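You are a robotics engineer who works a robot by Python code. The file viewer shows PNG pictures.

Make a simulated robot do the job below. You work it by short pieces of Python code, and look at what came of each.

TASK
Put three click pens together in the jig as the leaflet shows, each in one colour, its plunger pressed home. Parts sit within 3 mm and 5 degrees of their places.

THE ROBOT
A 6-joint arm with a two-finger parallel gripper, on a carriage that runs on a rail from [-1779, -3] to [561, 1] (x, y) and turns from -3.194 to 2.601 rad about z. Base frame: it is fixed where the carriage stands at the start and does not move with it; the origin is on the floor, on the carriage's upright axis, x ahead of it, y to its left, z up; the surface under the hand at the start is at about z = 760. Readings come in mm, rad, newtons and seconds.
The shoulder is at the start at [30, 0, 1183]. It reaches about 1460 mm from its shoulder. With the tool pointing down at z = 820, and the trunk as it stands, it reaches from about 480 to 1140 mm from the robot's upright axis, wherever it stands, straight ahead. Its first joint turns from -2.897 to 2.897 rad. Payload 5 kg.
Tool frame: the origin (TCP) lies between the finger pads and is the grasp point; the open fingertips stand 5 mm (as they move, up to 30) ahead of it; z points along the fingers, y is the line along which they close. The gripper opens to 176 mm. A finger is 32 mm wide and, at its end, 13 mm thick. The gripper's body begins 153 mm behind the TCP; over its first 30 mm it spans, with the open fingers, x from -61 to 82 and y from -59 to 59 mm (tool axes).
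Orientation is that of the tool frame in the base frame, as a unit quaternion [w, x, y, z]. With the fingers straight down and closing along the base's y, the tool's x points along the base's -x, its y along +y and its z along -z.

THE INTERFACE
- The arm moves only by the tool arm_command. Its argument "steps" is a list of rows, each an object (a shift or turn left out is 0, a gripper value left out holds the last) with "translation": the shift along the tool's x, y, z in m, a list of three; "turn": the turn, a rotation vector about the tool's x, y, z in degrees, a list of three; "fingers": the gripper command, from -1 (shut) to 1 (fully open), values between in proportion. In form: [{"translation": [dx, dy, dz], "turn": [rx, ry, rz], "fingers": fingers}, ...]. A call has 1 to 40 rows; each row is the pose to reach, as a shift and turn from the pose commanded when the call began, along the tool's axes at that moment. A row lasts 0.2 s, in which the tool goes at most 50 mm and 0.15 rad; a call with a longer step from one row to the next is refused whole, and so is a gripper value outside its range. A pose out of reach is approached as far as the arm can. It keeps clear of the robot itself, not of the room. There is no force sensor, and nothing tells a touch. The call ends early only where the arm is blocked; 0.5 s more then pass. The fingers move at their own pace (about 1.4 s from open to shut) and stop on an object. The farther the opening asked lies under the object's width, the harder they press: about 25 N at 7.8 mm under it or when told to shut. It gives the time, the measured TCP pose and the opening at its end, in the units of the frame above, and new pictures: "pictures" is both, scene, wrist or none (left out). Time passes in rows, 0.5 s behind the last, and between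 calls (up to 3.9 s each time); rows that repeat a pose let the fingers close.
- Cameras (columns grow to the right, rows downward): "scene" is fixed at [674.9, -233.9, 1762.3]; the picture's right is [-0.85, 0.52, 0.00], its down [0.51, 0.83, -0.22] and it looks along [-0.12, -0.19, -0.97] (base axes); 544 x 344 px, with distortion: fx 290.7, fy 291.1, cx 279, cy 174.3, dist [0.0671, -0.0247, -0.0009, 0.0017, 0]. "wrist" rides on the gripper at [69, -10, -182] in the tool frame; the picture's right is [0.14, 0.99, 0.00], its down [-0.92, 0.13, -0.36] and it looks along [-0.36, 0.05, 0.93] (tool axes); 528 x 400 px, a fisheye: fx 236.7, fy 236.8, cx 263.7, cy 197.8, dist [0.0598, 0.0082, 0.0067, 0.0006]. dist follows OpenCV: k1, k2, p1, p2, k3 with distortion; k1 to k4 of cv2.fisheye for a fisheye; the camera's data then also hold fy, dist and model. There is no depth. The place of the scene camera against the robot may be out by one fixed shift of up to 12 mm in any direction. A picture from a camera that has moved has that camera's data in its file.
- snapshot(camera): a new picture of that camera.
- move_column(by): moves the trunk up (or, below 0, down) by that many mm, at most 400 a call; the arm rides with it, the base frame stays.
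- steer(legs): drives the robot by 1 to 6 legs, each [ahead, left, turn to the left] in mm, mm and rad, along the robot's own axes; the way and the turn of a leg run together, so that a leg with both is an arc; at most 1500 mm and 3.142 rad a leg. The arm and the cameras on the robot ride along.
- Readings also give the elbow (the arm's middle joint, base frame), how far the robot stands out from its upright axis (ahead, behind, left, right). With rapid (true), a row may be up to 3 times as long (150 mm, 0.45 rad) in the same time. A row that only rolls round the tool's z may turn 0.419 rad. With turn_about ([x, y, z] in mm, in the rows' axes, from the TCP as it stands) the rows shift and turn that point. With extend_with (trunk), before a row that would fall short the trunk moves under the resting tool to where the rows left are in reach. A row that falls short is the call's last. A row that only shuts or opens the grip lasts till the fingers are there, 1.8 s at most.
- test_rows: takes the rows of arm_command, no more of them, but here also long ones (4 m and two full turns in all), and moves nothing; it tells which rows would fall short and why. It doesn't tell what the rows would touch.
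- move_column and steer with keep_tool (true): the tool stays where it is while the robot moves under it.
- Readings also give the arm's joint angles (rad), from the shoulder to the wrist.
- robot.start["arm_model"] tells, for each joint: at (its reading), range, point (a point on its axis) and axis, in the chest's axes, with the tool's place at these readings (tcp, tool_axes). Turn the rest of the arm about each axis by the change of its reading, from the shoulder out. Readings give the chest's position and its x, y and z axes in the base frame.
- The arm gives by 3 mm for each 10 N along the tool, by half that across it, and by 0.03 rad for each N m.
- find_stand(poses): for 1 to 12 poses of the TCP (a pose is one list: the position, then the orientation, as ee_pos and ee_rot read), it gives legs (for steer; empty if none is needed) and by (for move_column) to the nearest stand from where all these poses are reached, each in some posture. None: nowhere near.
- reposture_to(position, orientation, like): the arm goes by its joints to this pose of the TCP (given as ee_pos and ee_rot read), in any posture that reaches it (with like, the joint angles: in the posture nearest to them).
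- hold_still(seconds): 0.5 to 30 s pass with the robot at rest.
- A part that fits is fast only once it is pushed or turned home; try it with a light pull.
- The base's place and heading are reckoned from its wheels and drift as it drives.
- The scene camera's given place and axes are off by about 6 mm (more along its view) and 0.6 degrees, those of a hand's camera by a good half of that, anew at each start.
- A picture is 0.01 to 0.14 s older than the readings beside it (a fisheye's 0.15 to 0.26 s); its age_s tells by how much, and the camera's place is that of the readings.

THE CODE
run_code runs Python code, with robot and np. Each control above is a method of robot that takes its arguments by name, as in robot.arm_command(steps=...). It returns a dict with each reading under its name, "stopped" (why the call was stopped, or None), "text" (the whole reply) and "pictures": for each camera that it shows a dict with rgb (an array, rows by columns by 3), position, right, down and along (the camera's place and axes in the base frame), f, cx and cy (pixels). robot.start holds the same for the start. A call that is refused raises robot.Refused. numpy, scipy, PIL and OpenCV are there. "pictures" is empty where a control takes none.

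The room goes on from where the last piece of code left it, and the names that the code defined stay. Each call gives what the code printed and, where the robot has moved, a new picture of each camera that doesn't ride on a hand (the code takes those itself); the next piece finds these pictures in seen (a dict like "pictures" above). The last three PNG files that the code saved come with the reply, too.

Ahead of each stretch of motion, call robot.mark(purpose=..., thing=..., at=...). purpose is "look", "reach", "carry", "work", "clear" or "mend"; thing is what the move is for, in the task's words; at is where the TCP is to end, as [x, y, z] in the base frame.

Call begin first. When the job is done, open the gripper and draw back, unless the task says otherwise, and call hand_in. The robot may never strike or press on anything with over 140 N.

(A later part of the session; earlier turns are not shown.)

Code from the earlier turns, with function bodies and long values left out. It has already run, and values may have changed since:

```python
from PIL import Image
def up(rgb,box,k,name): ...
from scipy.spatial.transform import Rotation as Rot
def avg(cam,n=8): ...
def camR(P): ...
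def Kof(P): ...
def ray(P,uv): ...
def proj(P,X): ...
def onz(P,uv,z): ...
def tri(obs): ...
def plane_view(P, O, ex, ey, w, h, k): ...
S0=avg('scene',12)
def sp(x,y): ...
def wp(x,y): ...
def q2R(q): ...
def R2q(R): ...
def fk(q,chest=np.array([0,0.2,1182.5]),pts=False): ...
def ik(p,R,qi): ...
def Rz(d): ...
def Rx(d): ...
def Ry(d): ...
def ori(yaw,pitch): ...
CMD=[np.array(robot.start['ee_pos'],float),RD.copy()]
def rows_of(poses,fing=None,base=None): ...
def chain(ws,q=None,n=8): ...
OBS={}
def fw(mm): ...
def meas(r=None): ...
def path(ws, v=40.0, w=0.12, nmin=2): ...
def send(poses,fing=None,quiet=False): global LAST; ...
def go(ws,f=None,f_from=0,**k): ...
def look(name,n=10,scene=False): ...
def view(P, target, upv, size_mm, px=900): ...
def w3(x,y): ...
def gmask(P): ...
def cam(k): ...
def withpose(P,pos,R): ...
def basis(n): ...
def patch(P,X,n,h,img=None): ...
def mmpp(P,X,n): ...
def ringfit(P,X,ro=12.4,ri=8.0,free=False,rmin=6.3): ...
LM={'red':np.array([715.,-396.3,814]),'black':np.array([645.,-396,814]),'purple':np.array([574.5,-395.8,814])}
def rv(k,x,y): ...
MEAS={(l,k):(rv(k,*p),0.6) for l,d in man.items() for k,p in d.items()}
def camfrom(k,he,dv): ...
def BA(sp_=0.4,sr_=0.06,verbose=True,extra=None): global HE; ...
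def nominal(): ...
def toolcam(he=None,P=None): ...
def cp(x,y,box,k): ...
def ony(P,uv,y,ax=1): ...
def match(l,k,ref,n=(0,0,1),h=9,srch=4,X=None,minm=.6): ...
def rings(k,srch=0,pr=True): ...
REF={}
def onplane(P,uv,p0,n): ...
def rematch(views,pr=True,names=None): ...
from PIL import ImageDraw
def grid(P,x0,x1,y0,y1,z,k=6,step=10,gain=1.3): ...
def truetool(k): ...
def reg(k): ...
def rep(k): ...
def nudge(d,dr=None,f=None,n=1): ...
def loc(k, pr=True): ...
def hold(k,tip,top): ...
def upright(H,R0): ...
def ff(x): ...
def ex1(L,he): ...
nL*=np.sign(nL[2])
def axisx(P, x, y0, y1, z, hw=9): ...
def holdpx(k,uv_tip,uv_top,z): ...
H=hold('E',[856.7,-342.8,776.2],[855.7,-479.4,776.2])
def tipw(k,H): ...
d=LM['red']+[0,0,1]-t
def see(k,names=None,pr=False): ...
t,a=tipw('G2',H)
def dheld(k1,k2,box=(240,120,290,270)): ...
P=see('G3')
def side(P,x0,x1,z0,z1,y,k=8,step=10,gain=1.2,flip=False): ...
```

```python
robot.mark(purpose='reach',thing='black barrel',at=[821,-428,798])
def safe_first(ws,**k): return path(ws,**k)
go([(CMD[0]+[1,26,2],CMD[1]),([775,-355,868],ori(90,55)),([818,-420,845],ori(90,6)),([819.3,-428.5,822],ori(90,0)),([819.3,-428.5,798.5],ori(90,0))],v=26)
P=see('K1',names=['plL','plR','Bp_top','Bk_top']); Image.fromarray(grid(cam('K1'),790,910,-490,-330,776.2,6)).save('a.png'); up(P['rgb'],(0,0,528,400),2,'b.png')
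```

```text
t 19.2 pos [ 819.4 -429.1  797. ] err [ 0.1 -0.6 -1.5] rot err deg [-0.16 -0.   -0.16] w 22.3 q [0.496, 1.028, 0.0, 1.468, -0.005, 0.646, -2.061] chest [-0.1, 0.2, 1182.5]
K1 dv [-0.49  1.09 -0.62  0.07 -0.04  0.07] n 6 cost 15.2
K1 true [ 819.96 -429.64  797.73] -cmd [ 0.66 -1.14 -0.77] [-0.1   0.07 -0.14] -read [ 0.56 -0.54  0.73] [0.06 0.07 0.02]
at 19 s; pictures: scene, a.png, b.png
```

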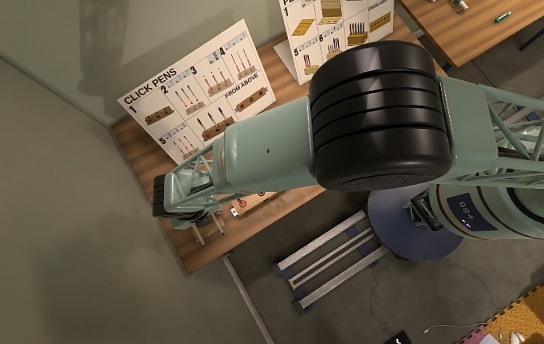

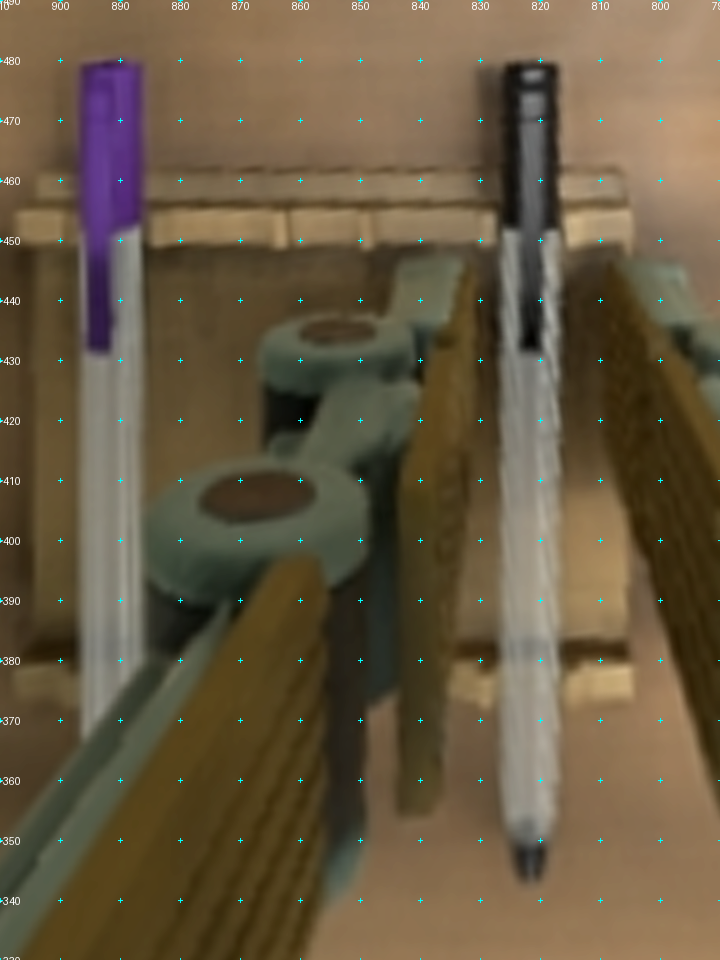

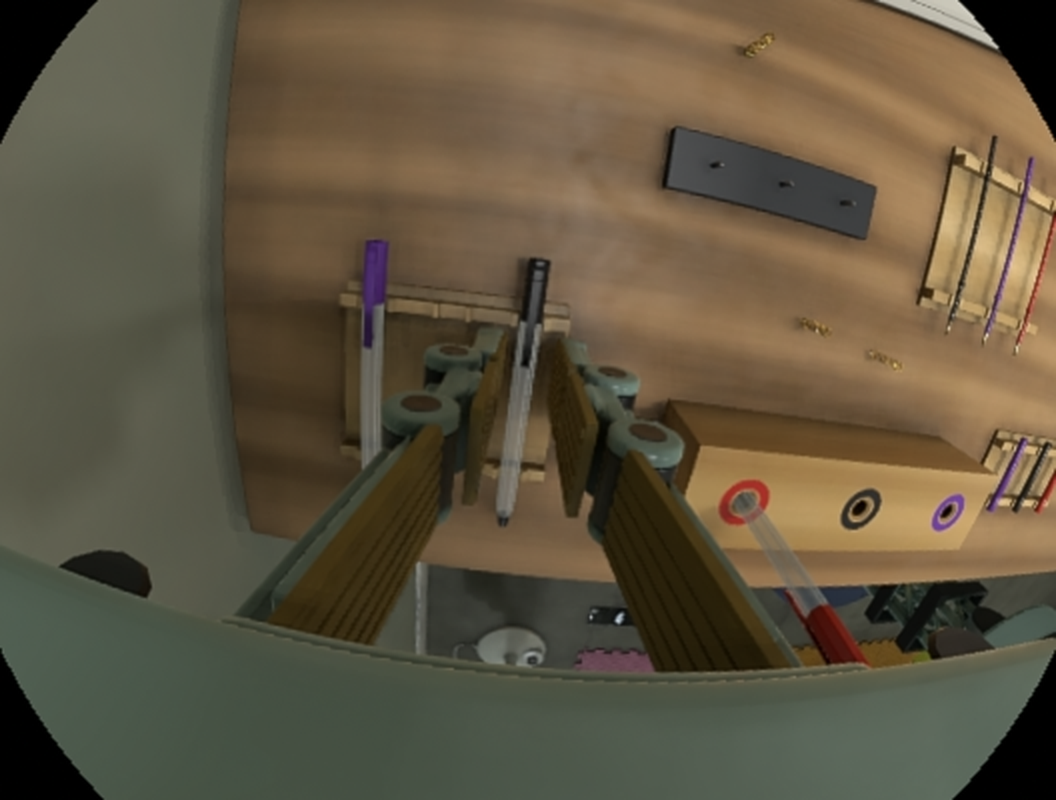

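```python
send([(CMD[0]+[1.2,0.4,0.3],CMD[1])]*2,[None,-1])
P=see('K2',names=['plL','plR','Bp_top','Bk_top']); Image.fromarray(grid(cam('K2'),790,850,-490,-330,776.2,7)).save('a.png')
def boxpts(x0,x1,y0,y1,z,st=5):
    X,Y=np.meshgrid(np.linspace(x0,x1,int((x1-x0)/st)+2),np.linspace(y0,y1,int((y1-y0)/st)+2)); return np.c_[X.ravel(),Y.ravel(),np.full(X.size,z)]
def rod(c,z0,z1,r):
    return np.array([[c[0]+r*np.cos(a),c[1]+r*np.sin(a),z] for z in np.linspace(z0,z1,25) for a in np.arange(8)*np.pi/4])
exL=np.cross(nL,[0,0,1]); exL/=np.linalg.norm(exL); exL*=np.sign(exL[0]); eyL=np.cross(nL,exL); eyL*=np.sign(eyL[2])
OB={'jig':boxpts(546,748,-421,-366,811.2),'leaflet':np.array([LM['Lcor']+exL*a+eyL*b for a in np.arange(0,425,10) for b in np.arange(0,305,10)]),
    'leaflet2':np.array([[x,-672-b*.5,760+b*.866] for x in np.arange(-110,320,15) for b in np.arange(0,305,15)]),
    'table':boxpts(300,975,-700,-297,760,8),'plate':boxpts(660,774,-547,-517,766),'wall':np.array([[985,y,z] for y in np.arange(-800,100,25) for z in np.arange(760,1300,25)]),
    'red':rod(LM['red'],811,908,6)}
def boxes(w): return [((-16,-w/2-15,5),(16,w/2+15,30)),((-22,-w/2-30,-75),(22,w/2+30,5)),((-22,-60,-153),(22,60,-75)),((-65,-65,-260),(95,65,-153)),((-62,-62,-395),(62,62,-260))]
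def clear(P_,w,H=None,skip=(),rh=5,pr=True):
    out={}
    for n,X in OB.items():
        if n in skip: continue
        best=(1e9,)
        for i,(p,R) in enumerate(P_):
            Y=(X-p)@R
            for j,(lo,hi) in enumerate(boxes(w)):
                d=np.linalg.norm(np.maximum(np.maximum(np.array(lo)-Y,Y-np.array(hi)),0),axis=1).min()
                if d<best[0]: best=(round(float(d),1),i,'box%d'%j)
            if H is not None:
                a,b=H; t=np.clip((Y-a)@(b-a)/((b-a)@(b-a)),0,1); d=np.linalg.norm(Y-a-t[:,None]*(b-a),axis=1).min()-rh
                if d<best[0]: best=(round(float(d),1),i,'held')
        if best[0]<45: out[n]=best
    if pr: print(len(P_),'rows; clearances',out)
    return out
H=hold('K2',[821.6,-342.8,776.2],[821.2,-479.4,776.2])
Ri=upright(H,ori(90,90)); pi_=LM['black']+[0,0,4]-Ri@H[0]+[0,-.5,-.5]; print(pi_)
ws=[(CMD[0]+[0,2,35],ori(90,0)),([795,-372,885],ori(90,40)),([730,-333,915],ori(90,80)),([662,-352,917],Ri),(pi_+[0,0,10],Ri),(pi_,Ri)]
P_=path(ws,v=28); clear(P_,9,H); print(robot.test_rows(steps=rows_of(P_))['text'])
```

```text
t 20.0 pos [ 821.6 -427.9  798.6] err [ 1.1  0.2 -0.2] rot err deg [-0.16 -0.   -0.16] w 9.0 q [0.496, 1.028, 0.0, 1.468, -0.005, 0.644, -2.059] chest [-0.0, 0.2, 1182.5]
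K2 dv [ 1.    0.74 -0.78  0.04 -0.17 -0.05] n 6 cost 21.8
K2 true [ 820.71 -428.11  797.69] -cmd [ 0.21 -0.01 -1.11] [-0.14 -0.12 -0.11] -read [-0.89 -0.21 -0.91] [ 0.02 -0.12  0.05]
tip [-85.37  -0.67  21.28] top [51.23 -0.54 21.62]
[ 646.47 -372.37  900.01]
20 rows; clearances {'jig': (-0.7, 19, 'held'), 'table': (24.7, 0, 'box0'), 'red': (20.9, 16, 'box0')}
every row is in reach
at 20 s; pictures: scene, a.png
```

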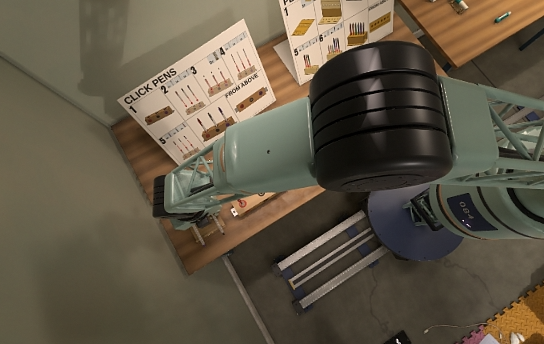

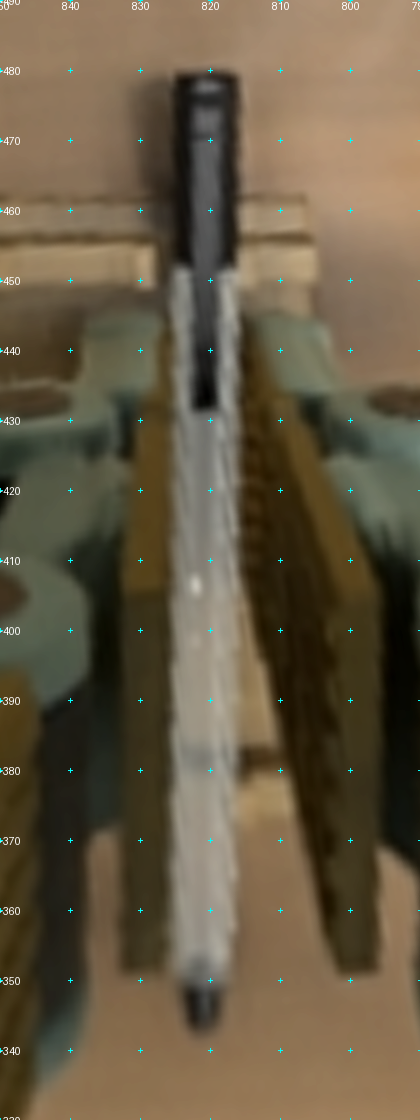

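```python
H=hold('K2',[821.2,-342.6,776.2],[820.6,-479.4,776.2])
Ri=upright(H,ori(90,90)); pi_=LM['black']+[0,0,4]-Ri@H[0]+[0,-.5,-.5]
ws=[(CMD[0]+[0,2,35],ori(90,0)),([795,-372,885],ori(90,40)),([730,-333,915],ori(90,80)),([662,-352,917],Ri),(pi_+[0,0,12],Ri),(pi_,Ri)]
robot.mark(purpose='carry',thing='black barrel',at=[647,-372,857])
go(ws,v=28)
P=see('K3',pr=True); t,a=tipw('K3',H); print(t,a,t-LM['black']); up(P['rgb'],(215,225,295,305),10,'a.png'); dheld('K2','K3')
```

```text
tip [-85.57  -0.27  21.28] top [51.23  0.06 21.62]
t 24.5 pos [ 646.7 -370.8  900.1] err [-0.29  1.57 -0.11] rot err deg [ 0.03  0.09 -0.11] w 9.0 q [0.063, 1.206, 0.0, 2.04, -1.63, 1.58, 0.103] chest [-0.0, 0.2, 1182.5]
K3 black [-1.83 -1.37  0.87] 19.6
K3 dv [ 0.81  0.53 -0.18 -0.09 -0.11  0.07] n 12 cost 17.1
K3 true [ 647.41 -370.55  901.64] -cmd [0.42 1.82 1.42] [-0.08 -0.12 -0.05] -read [0.71 0.25 1.54] [-0.11 -0.21  0.06]
[ 647.63 -392.16  816.15] [ 0. -0. -1.] [0.57 1.21 4.95]
at 24 s; pictures: scene, a.png, b.png
```

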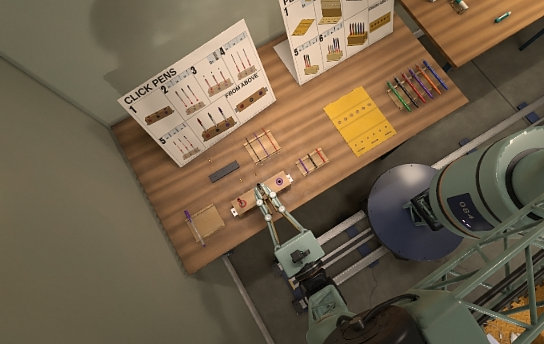

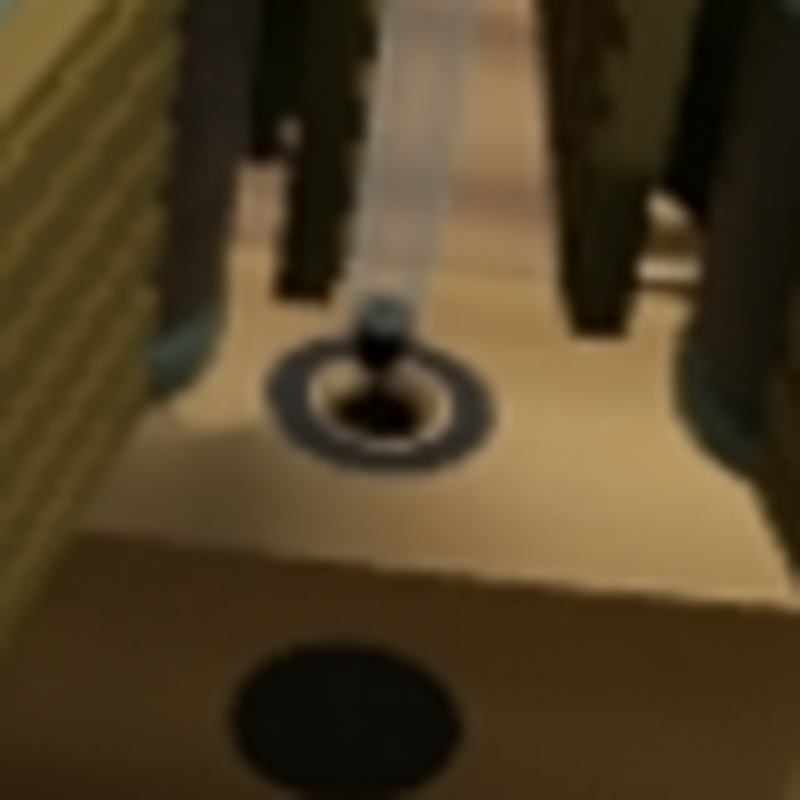

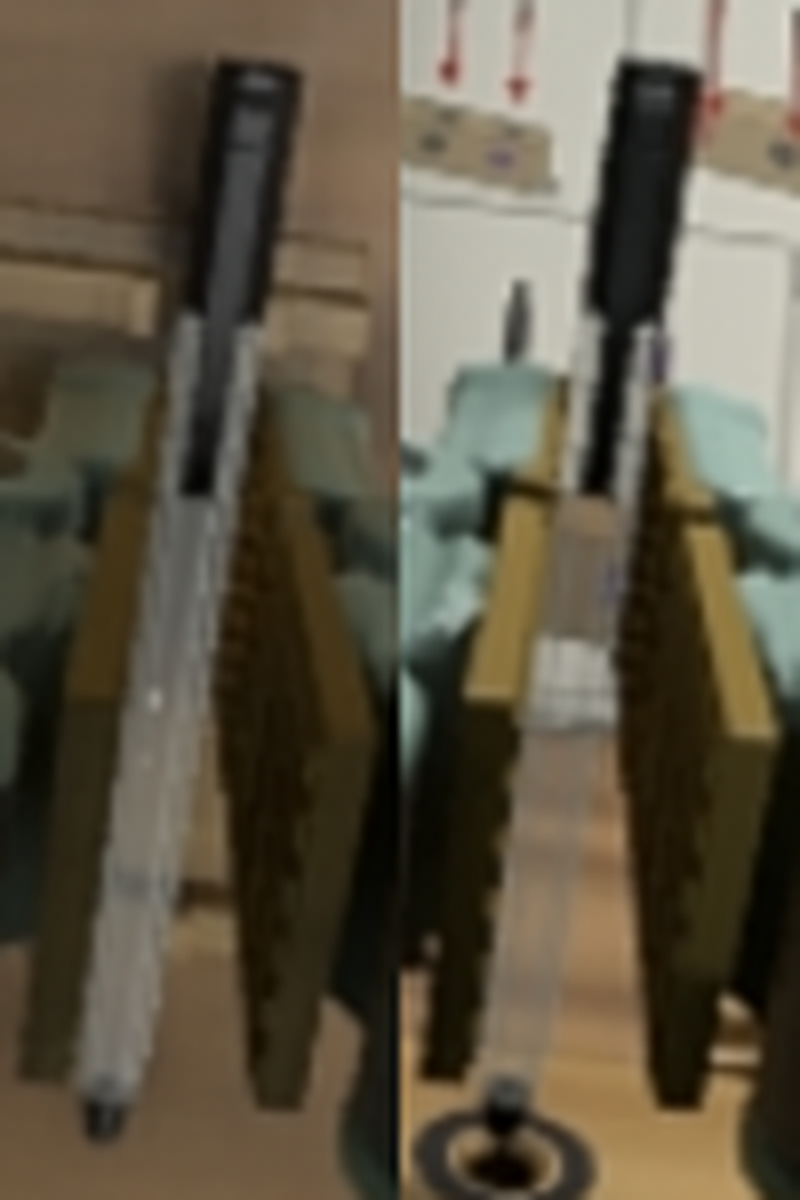

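```python
go([(CMD[0]+[-.4,-.6,-8],CMD[1]),(CMD[0]+[-.4,-.6,-42.5],CMD[1])],v=8)
P=see('K4'); t,a=tipw('K4',H); print(t-LM['black'])
ok=abs((t-LM['black'])[2]+39)<3
if ok:
    robot.mark(purpose='clear',thing='black barrel',at=[647,-340,860])
    nudge([0,0,0],f=fw(22)); P=see('K5')
    Image.fromarray(np.hstack([side(cam(k),620,742,800,925,-393.3,k=6) for k in ('K4','K5')])).save('a.png')
OB['black']=rod(LM['black'],811,908,6)
ws=[(CMD[0]+[1,30,2],CMD[1]),([715,-322,870],ori(90,80)),([805,-345,875],ori(90,45)),([885,-418,848],ori(90,6)),([891,-428.5,822],ori(90,0)),([891,-428.5,798.5],ori(90,0))]
P_=path(ws,v=30); clear(P_,22); print(robot.test_rows(steps=rows_of(P_))['text'])
```

```text
t 26.2 pos [ 646.5 -374.8  856.6] err [-0.09 -1.83 -1.11] rot err deg [-0.03  0.03  0.17] w 9.0 q [0.065, 1.278, 0.0, 1.997, -1.635, 1.581, 0.129] chest [-0.0, 0.2, 1182.5]
K4 dv [-0.31  1.56 -0.5  -0.09  0.03 -0.3 ] n 16 cost 36.3
K4 true [ 646.3  -372.1   856.66] -cmd [-0.3   0.88 -1.06] [ 0.01 -0.05 -0.25] -read [-0.2   2.7   0.06] [ 0.04 -0.08 -0.42]
[ -0.72  -0.21 -40.06]
t 26.9 pos [ 646.4 -374.7  856.8] err [-0.19 -1.73 -0.91] rot err deg [ 0.03 -0.02  0.23] w 22.4 q [0.065, 1.278, 0.0, 1.998, -1.637, 1.581, 0.131] chest [-0.0, 0.2, 1182.5]
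K5 dv [ 0.46  0.69 -0.88  0.05  0.03  0.02] n 16 cost 24.6
K5 true [ 646.28 -372.15  856.19] -cmd [-0.31  0.83 -1.52] [ 0.01 -0.04  0.24] -read [-0.12  2.55 -0.61] [-0.02 -0.02  0.01]
18 rows; clearances {'jig': (26.1, 0, 'box1'), 'table': (8.5, 17, 'box0'), 'wall': (29.0, 17, 'box3'), 'red': (29.0, 5, 'box0'), 'black': (2.7, 0, 'box0')}
every row is in reach
at 27 s; pictures: scene, a.png
```

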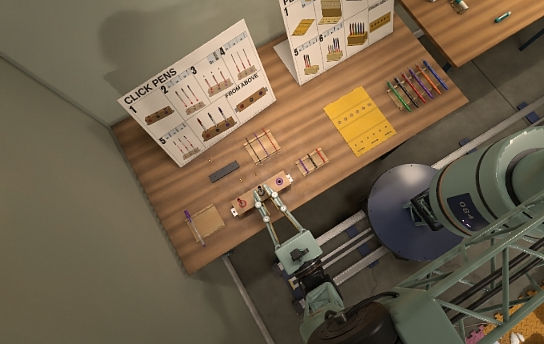

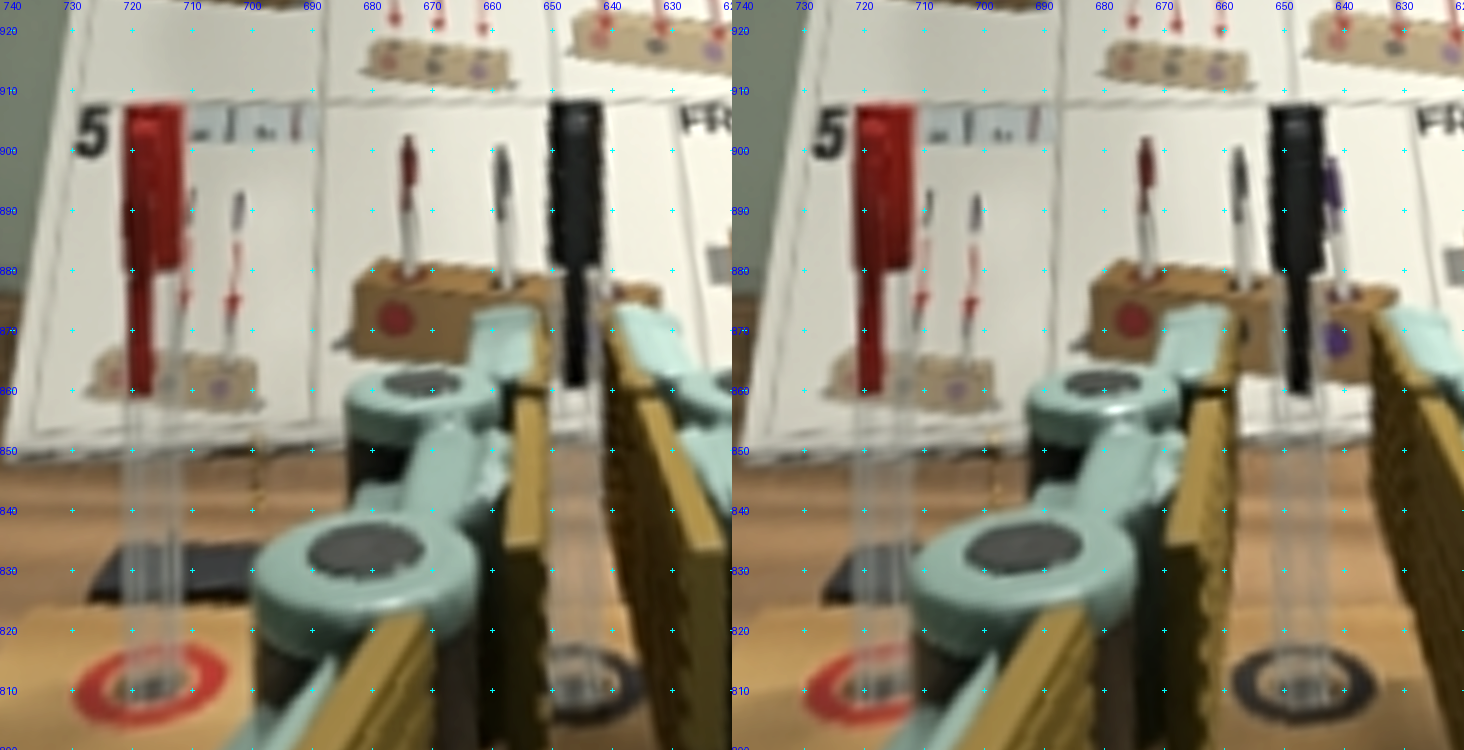

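```python
print('table edge',onz(cam('D'),w3(433,400),760),onz(cam('D'),w3(455,780),760),onz(cam('C'),w3(490,718),760))
up(OBS['C']['rgb'],(100,0,220,280),5,'a.png'); up(OBS['C']['scene']['rgb'],(100,140,240,270),8,'b.png'); up(S0['rgb'],(0,0,330,344),4,'c.png')
print([np.round(p) for p in fk(OBS['C']['q'],pts=True)[2]])
```

```text
table edge [[ 980.6  -461.11  760.  ]] [[ 980.09 -311.69  760.  ]] [[ 980.8  -295.93  760.  ]]
[array([  30.,    0., 1004.]), array([  30.,    0., 1182.]), array([ 175.,  -75., 1289.]), array([ 535., -260., 1501.]), array([ 657., -323., 1426.]), array([ 856., -426., 1197.]), array([ 855., -426., 1127.])]
at 27 s; pictures: a.png, b.png, c.png
```

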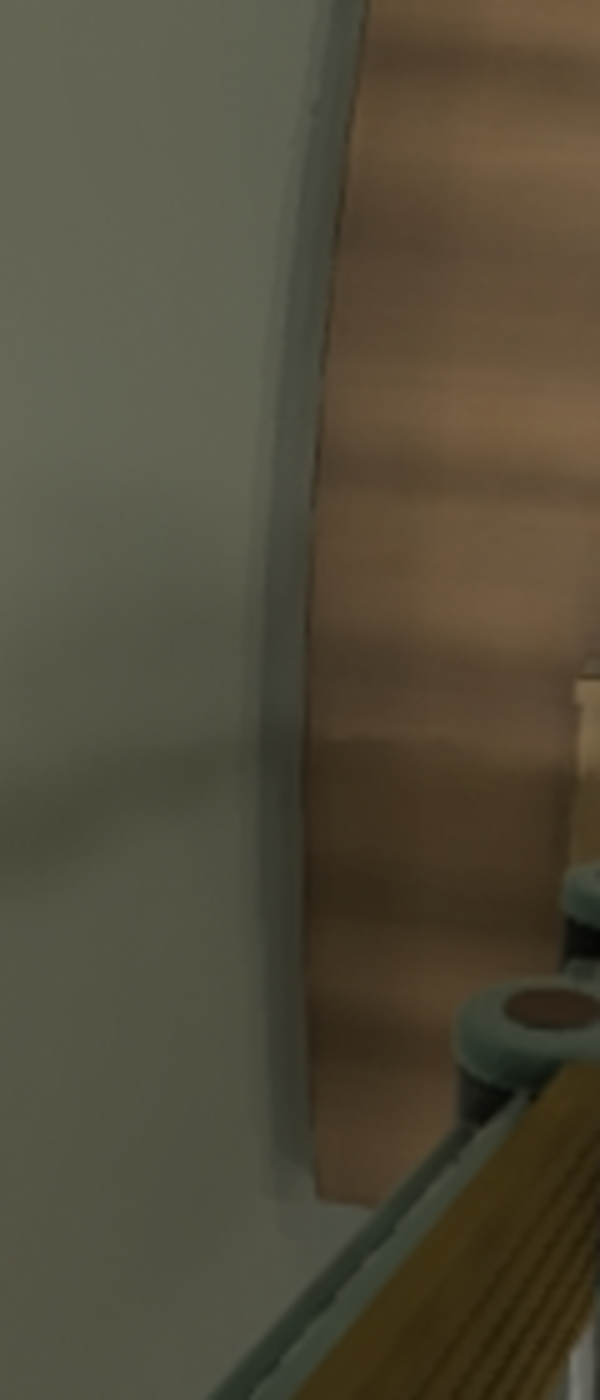

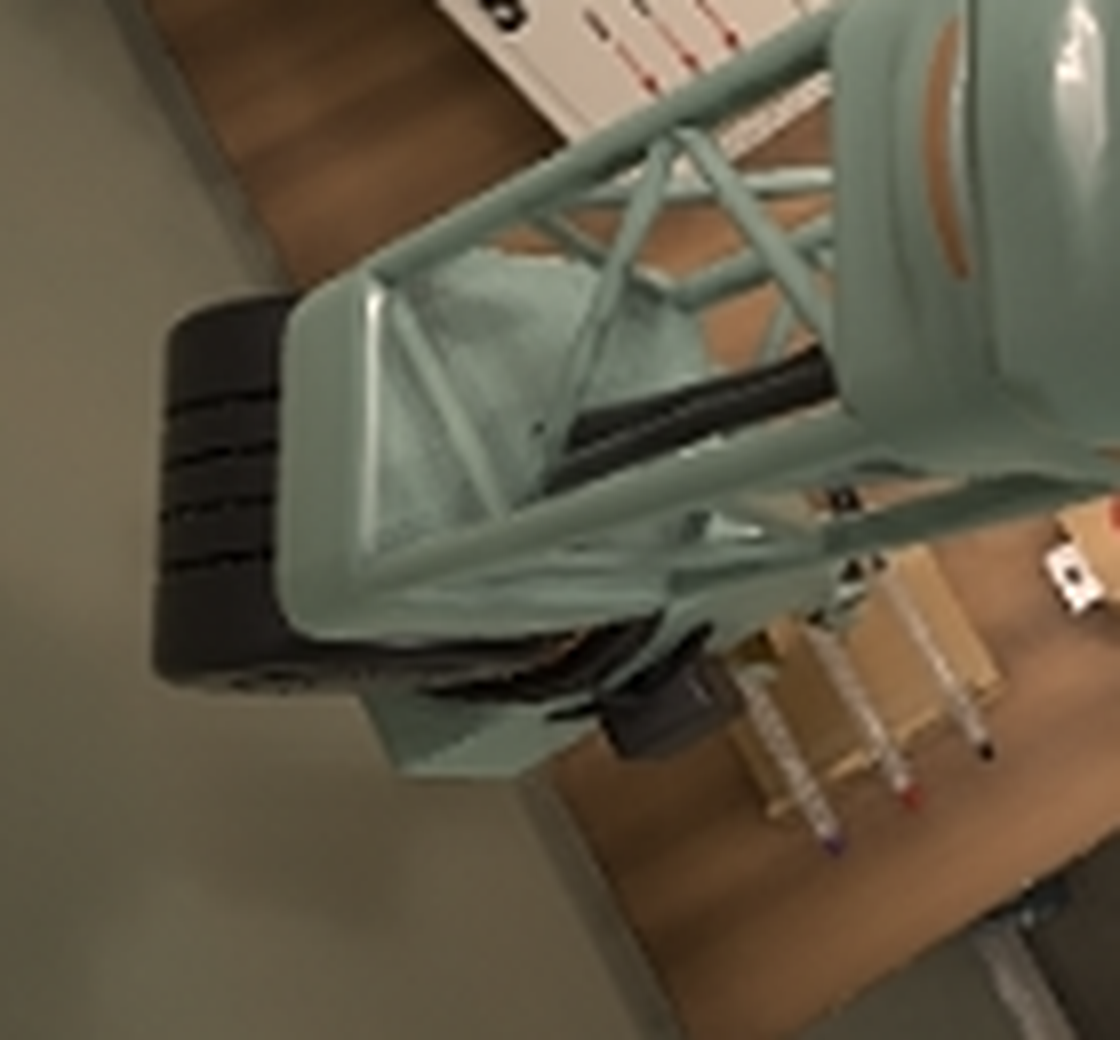

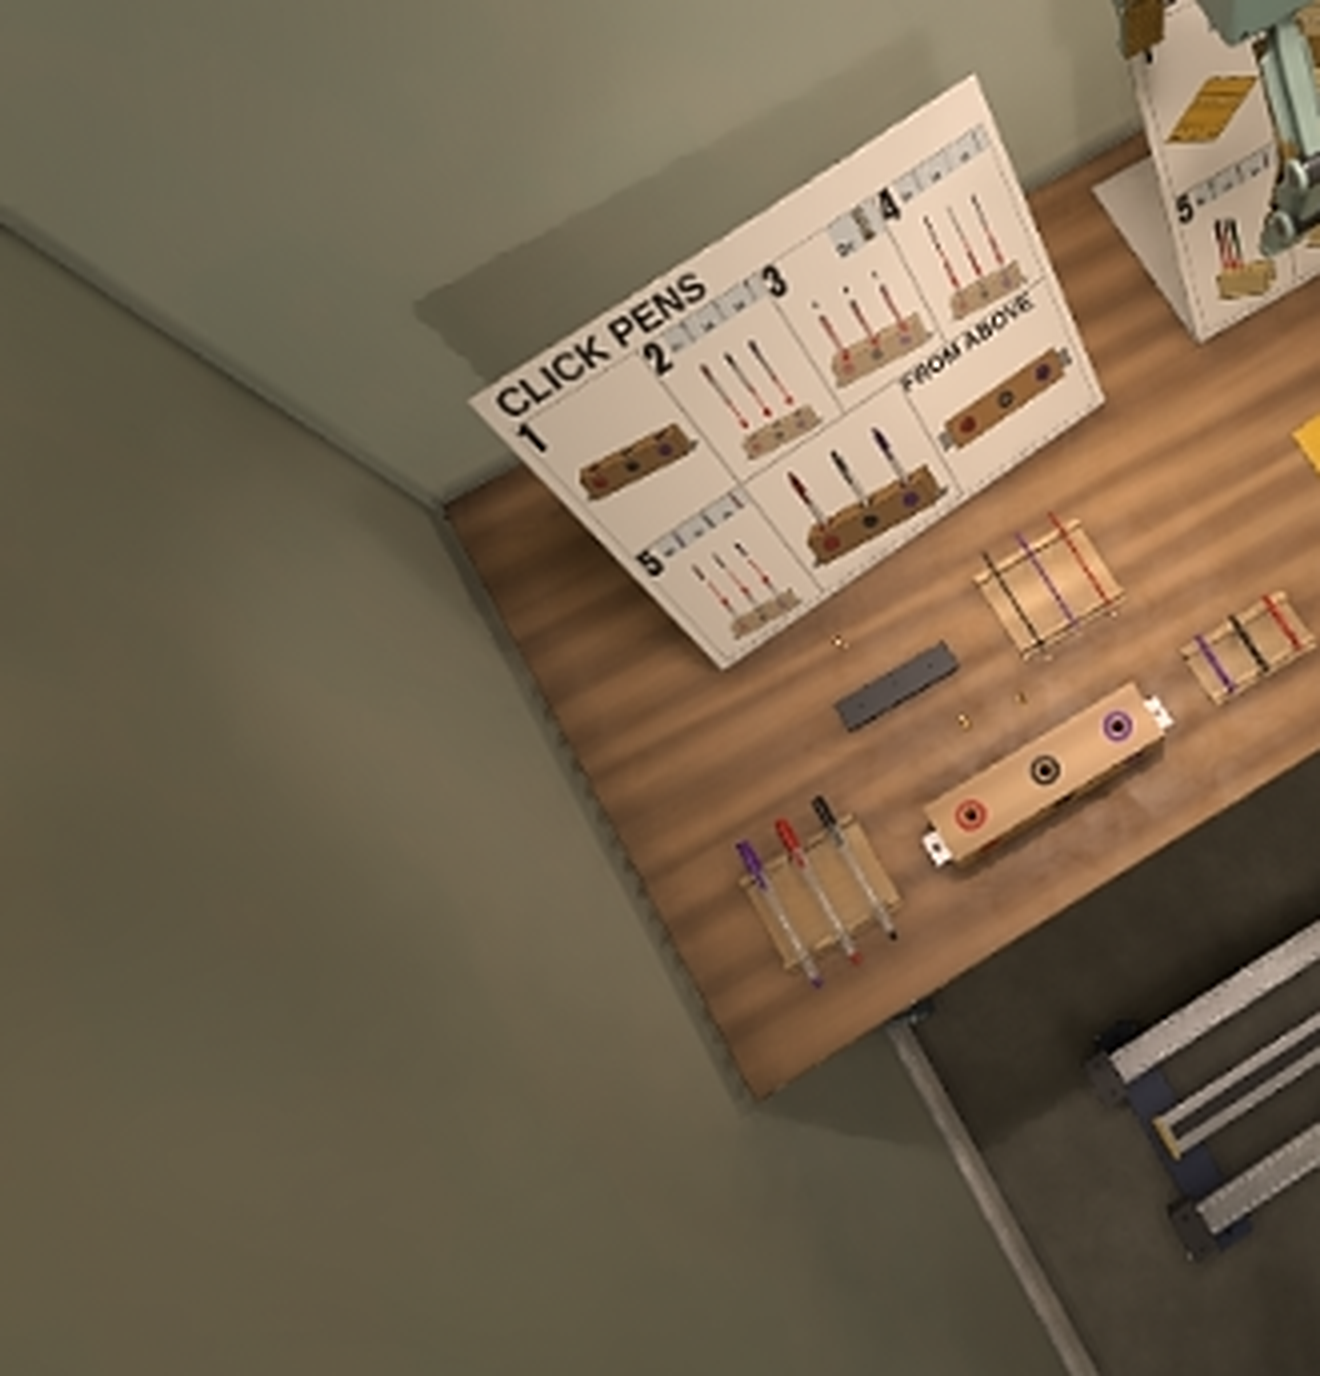

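```python
robot.mark(purpose='reach',thing='purple barrel',at=[892,-428,798])
send(P_)
P=see('P1',names=['plL','plR','Bp_top']); Image.fromarray(grid(cam('P1'),850,930,-490,-330,776.2,6)).save('a.png')
print(axisx(cam('P1'),892,-472,-458,776.2,7),axisx(cam('P1'),892,-368,-356,776.2,7))
```

```text
t 31.0 pos [ 892.3 -428.4  797.6] err [ 1.3  0.1 -0.9] rot err deg [-0.16 -0.16  0.16] w 22.4 q [0.461, 1.105, 0.0, 1.264, 0.0, 0.771, -2.032] chest [-0.1, 0.1, 1182.5]
P1 dv [ 1.43  0.38 -0.06  0.03 -0.08  0.07] n 4 cost 12.3
P1 true [ 893.38 -428.31  797.64] -cmd [ 2.38  0.19 -0.86] [-0.11 -0.21  0.08] -read [1.08 0.09 0.04] [ 0.05 -0.04 -0.08]
891.8 892.1
at 31 s; pictures: scene, a.png
```

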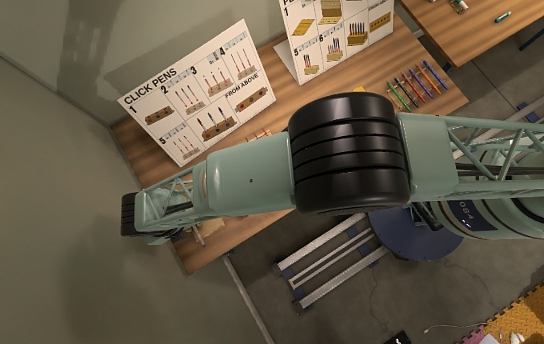

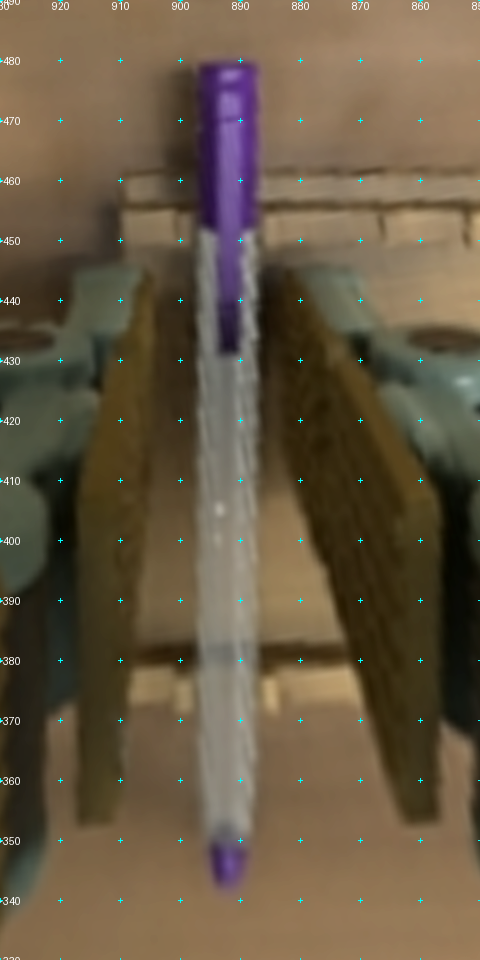

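```python
send([(CMD[0]+[-1.3,0,0],CMD[1])]*2,[None,-1])
P=see('P2',names=['plL','plR','Bp_top']); Image.fromarray(grid(cam('P2'),862,922,-490,-330,776.2,7)).save('a.png')
xa,xb=axisx(cam('P2'),892,-472,-458,776.2,7),axisx(cam('P2'),892,-349,-344,776.2,5); print(xa,xb)
H=hold('P2',[xb,-342.6,776.2],[xa,-479.4,776.2])
Ri=upright(H,ori(90,90)); pi_=LM['purple']+[0,0,4]-Ri@H[0]+[0,-1,-.5]
ws=[(CMD[0]+[0,2,35],ori(90,0)),([830,-370,885],ori(90,40)),([730,-333,915],ori(90,78)),([600,-345,917],Ri),(pi_+[0,0,12],Ri),(pi_,Ri)]
P_=path(ws,v=30); clear(P_,9,H); print(robot.test_rows(steps=rows_of(P_))['text'])
```

```text
t 31.9 pos [ 889.8 -427.8  798.1] err [ 0.1  0.7 -0.4] rot err deg [-0.08 -0.24  0.16] w 9.0 q [0.461, 1.1, 0.0, 1.271, 0.0, 0.766, -2.035] chest [-0.0, 0.2, 1182.5]
P2 dv [ 0.56  0.25 -0.82  0.03 -0.31  0.09] n 3 cost 24.5
P2 true [ 891.27 -428.36  798.18] -cmd [ 1.57  0.14 -0.32] [-0.09 -0.42  0.1 ] -read [ 1.47 -0.56  0.08] [-0.01 -0.18 -0.06]
891.4 891.3
tip [-85.79  -0.02  21.85] top [51.01  0.13 22.06]
22 rows; clearances {'jig': (-1.1, 21, 'held'), 'table': (25.5, 0, 'box0'), 'wall': (30.3, 0, 'box3'), 'red': (24.1, 13, 'box0'), 'black': (18.6, 17, 'box0')}
every row is in reach
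at 32 s; pictures: scene, a.png
```

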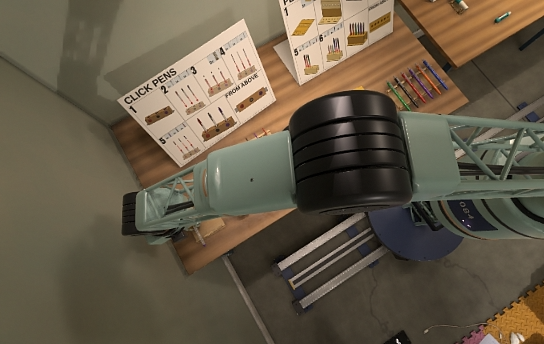

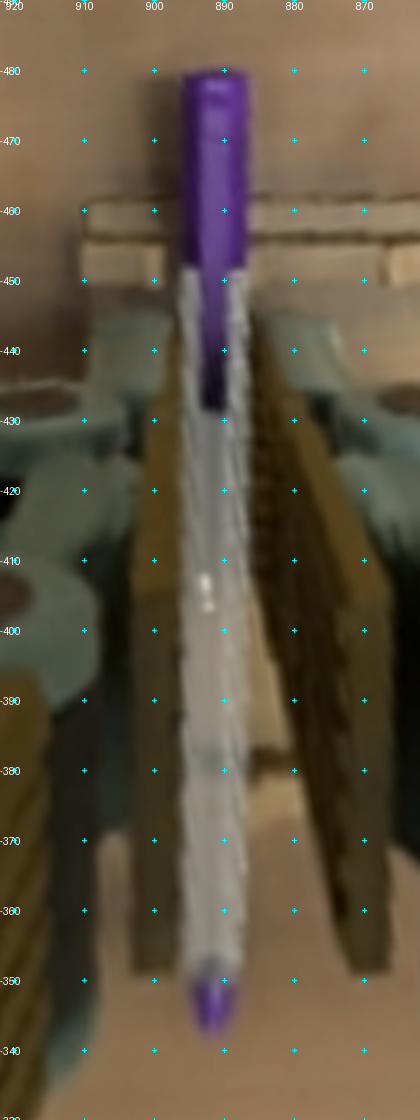

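```python
robot.mark(purpose='carry',thing='purple barrel',at=[577,-372,857])
send(P_)
P=see('P3',pr=True); t,a=tipw('P3',H); print(t,a,t-LM['purple']); up(P['rgb'],(215,225,295,305),10,'a.png'); up(P['rgb'],(0,0,528,400),3,'b.png')
```

```text
t 36.7 pos [ 577.9 -373.   899. ] err [ 0.69 -0.43 -1.39] rot err deg [-0.26 -0.06 -0.11] w 9.0 q [0.073, 1.222, 0.0, 2.178, -1.637, 1.595, 0.258] chest [0.2, 0.1, 1182.4]
P3 red [-3.61  2.99  0.93] 10.7
P3 purple [-0.64  3.47  1.5 ] 25.7
P3 dv [ 1.24  0.12  1.02 -0.17 -0.16  0.01] n 7 cost 20.0
P3 true [ 578.   -372.96  900.49] -cmd [ 0.79 -0.38  0.1 ] [-0.47 -0.21 -0.09] -read [0.1  0.04 1.49] [-0.22 -0.15  0.02]
[ 578.21 -395.64  814.92] [ 0.   -0.01 -1.  ] [ 1.07 -2.09  3.79]
at 37 s; pictures: scene, a.png, b.png
```

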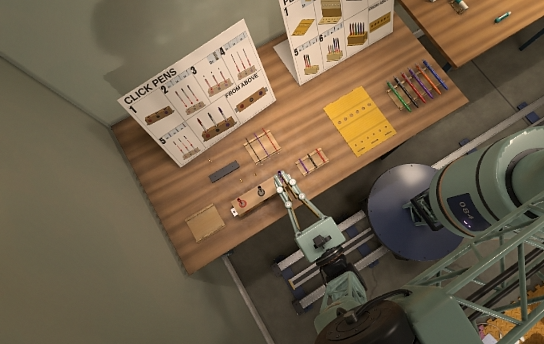

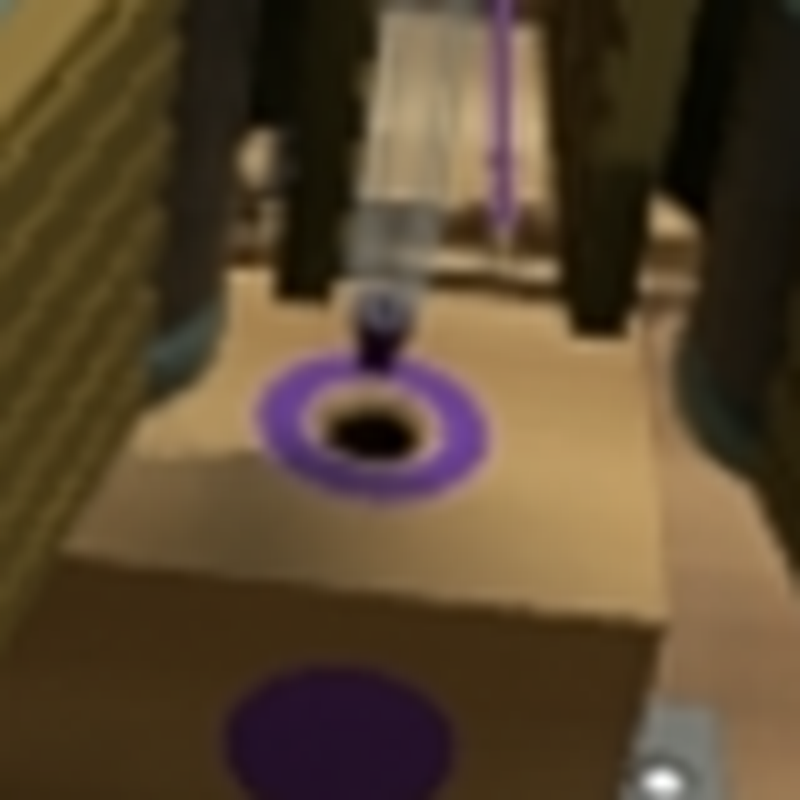

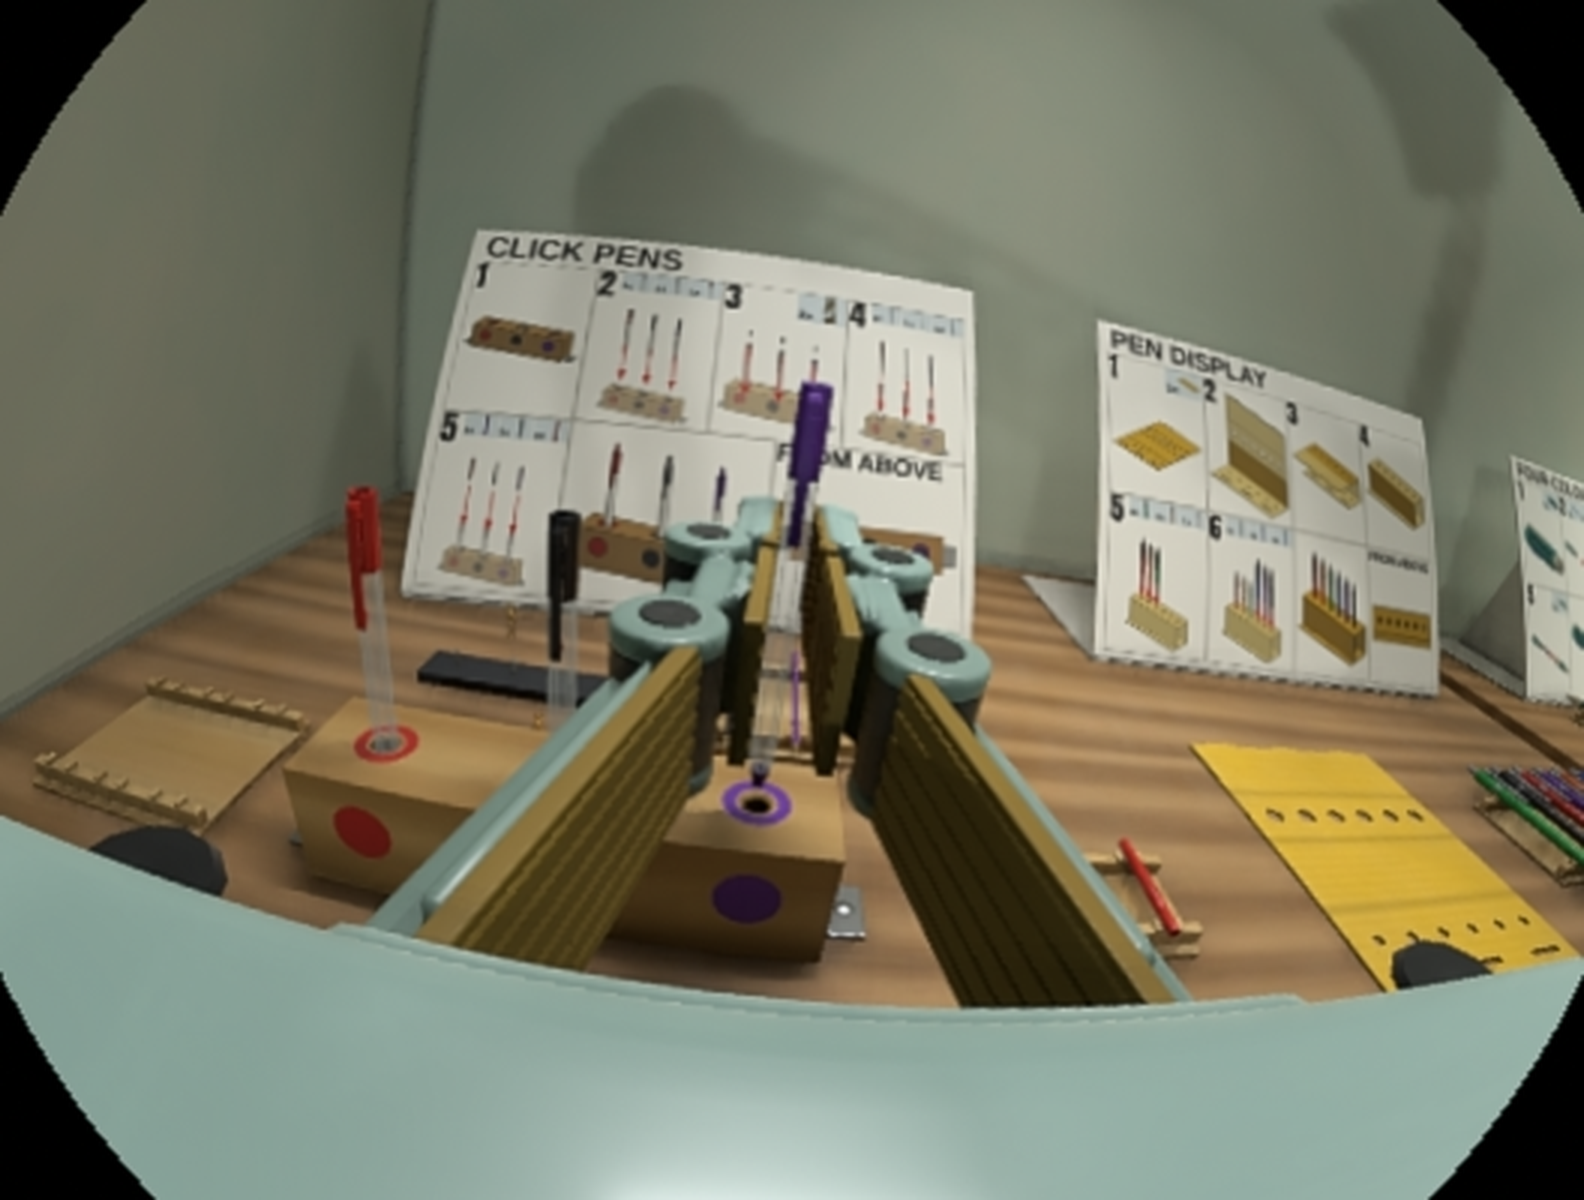

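```python
R2=Rot.from_rotvec(np.radians([.25,.1,0])).as_matrix()@CMD[1]
go([(CMD[0]+[-.7,2.0,-6],R2),(CMD[0]+[-.7,2.0,-42],R2)],v=8)
P=see('P4'); t,a=tipw('P4',H); print(t-LM['purple'])
if abs((t-LM['purple'])[2]+39)<3:
    robot.mark(purpose='clear',thing='purple barrel',at=[577,-340,860])
    nudge([0,0,0],f=fw(22)); P=see('P5')
    Image.fromarray(side(cam('P5'),550,742,800,925,-393.4,k=7)).save('a.png')
OB['purple']=rod(LM['purple'],811,908,6)
```

```text
t 38.3 pos [ 575.5 -370.7  858.5] err [-1.01 -0.13  0.11] rot err deg [ 0.18 -0.16  0.11] w 9.0 q [0.07, 1.283, 0.0, 2.142, -1.641, 1.587, 0.283] chest [-0.0, 0.2, 1182.5]
P4 dv [-0.31  1.22 -0.58  0.13 -0.07 -0.11] n 16 cost 22.2
P4 true [ 576.34 -370.37  858.68] -cmd [-0.18  0.2   0.29] [ 0.14 -0.26  0.01] -read [0.84 0.33 0.18] [-0.04 -0.1  -0.11]
[ -0.63   1.78 -38.35]
t 38.8 pos [ 575.5 -370.7  858.4] err [-1.01 -0.13  0.01] rot err deg [ 0.12 -0.1  -0.06] w 22.5 q [0.07, 1.283, 0.0, 2.142, -1.641, 1.585, 0.283] chest [-0.0, 0.2, 1182.5]
P5 dv [-0.01  0.94 -0.78  0.14 -0.05 -0.05] n 13 cost 16.9
P5 true [ 576.76 -370.68  858.42] -cmd [ 0.25 -0.11  0.03] [ 0.19 -0.2   0.04] -read [1.26 0.02 0.02] [ 0.07 -0.1   0.1 ]
at 39 s; pictures: scene, a.png
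```

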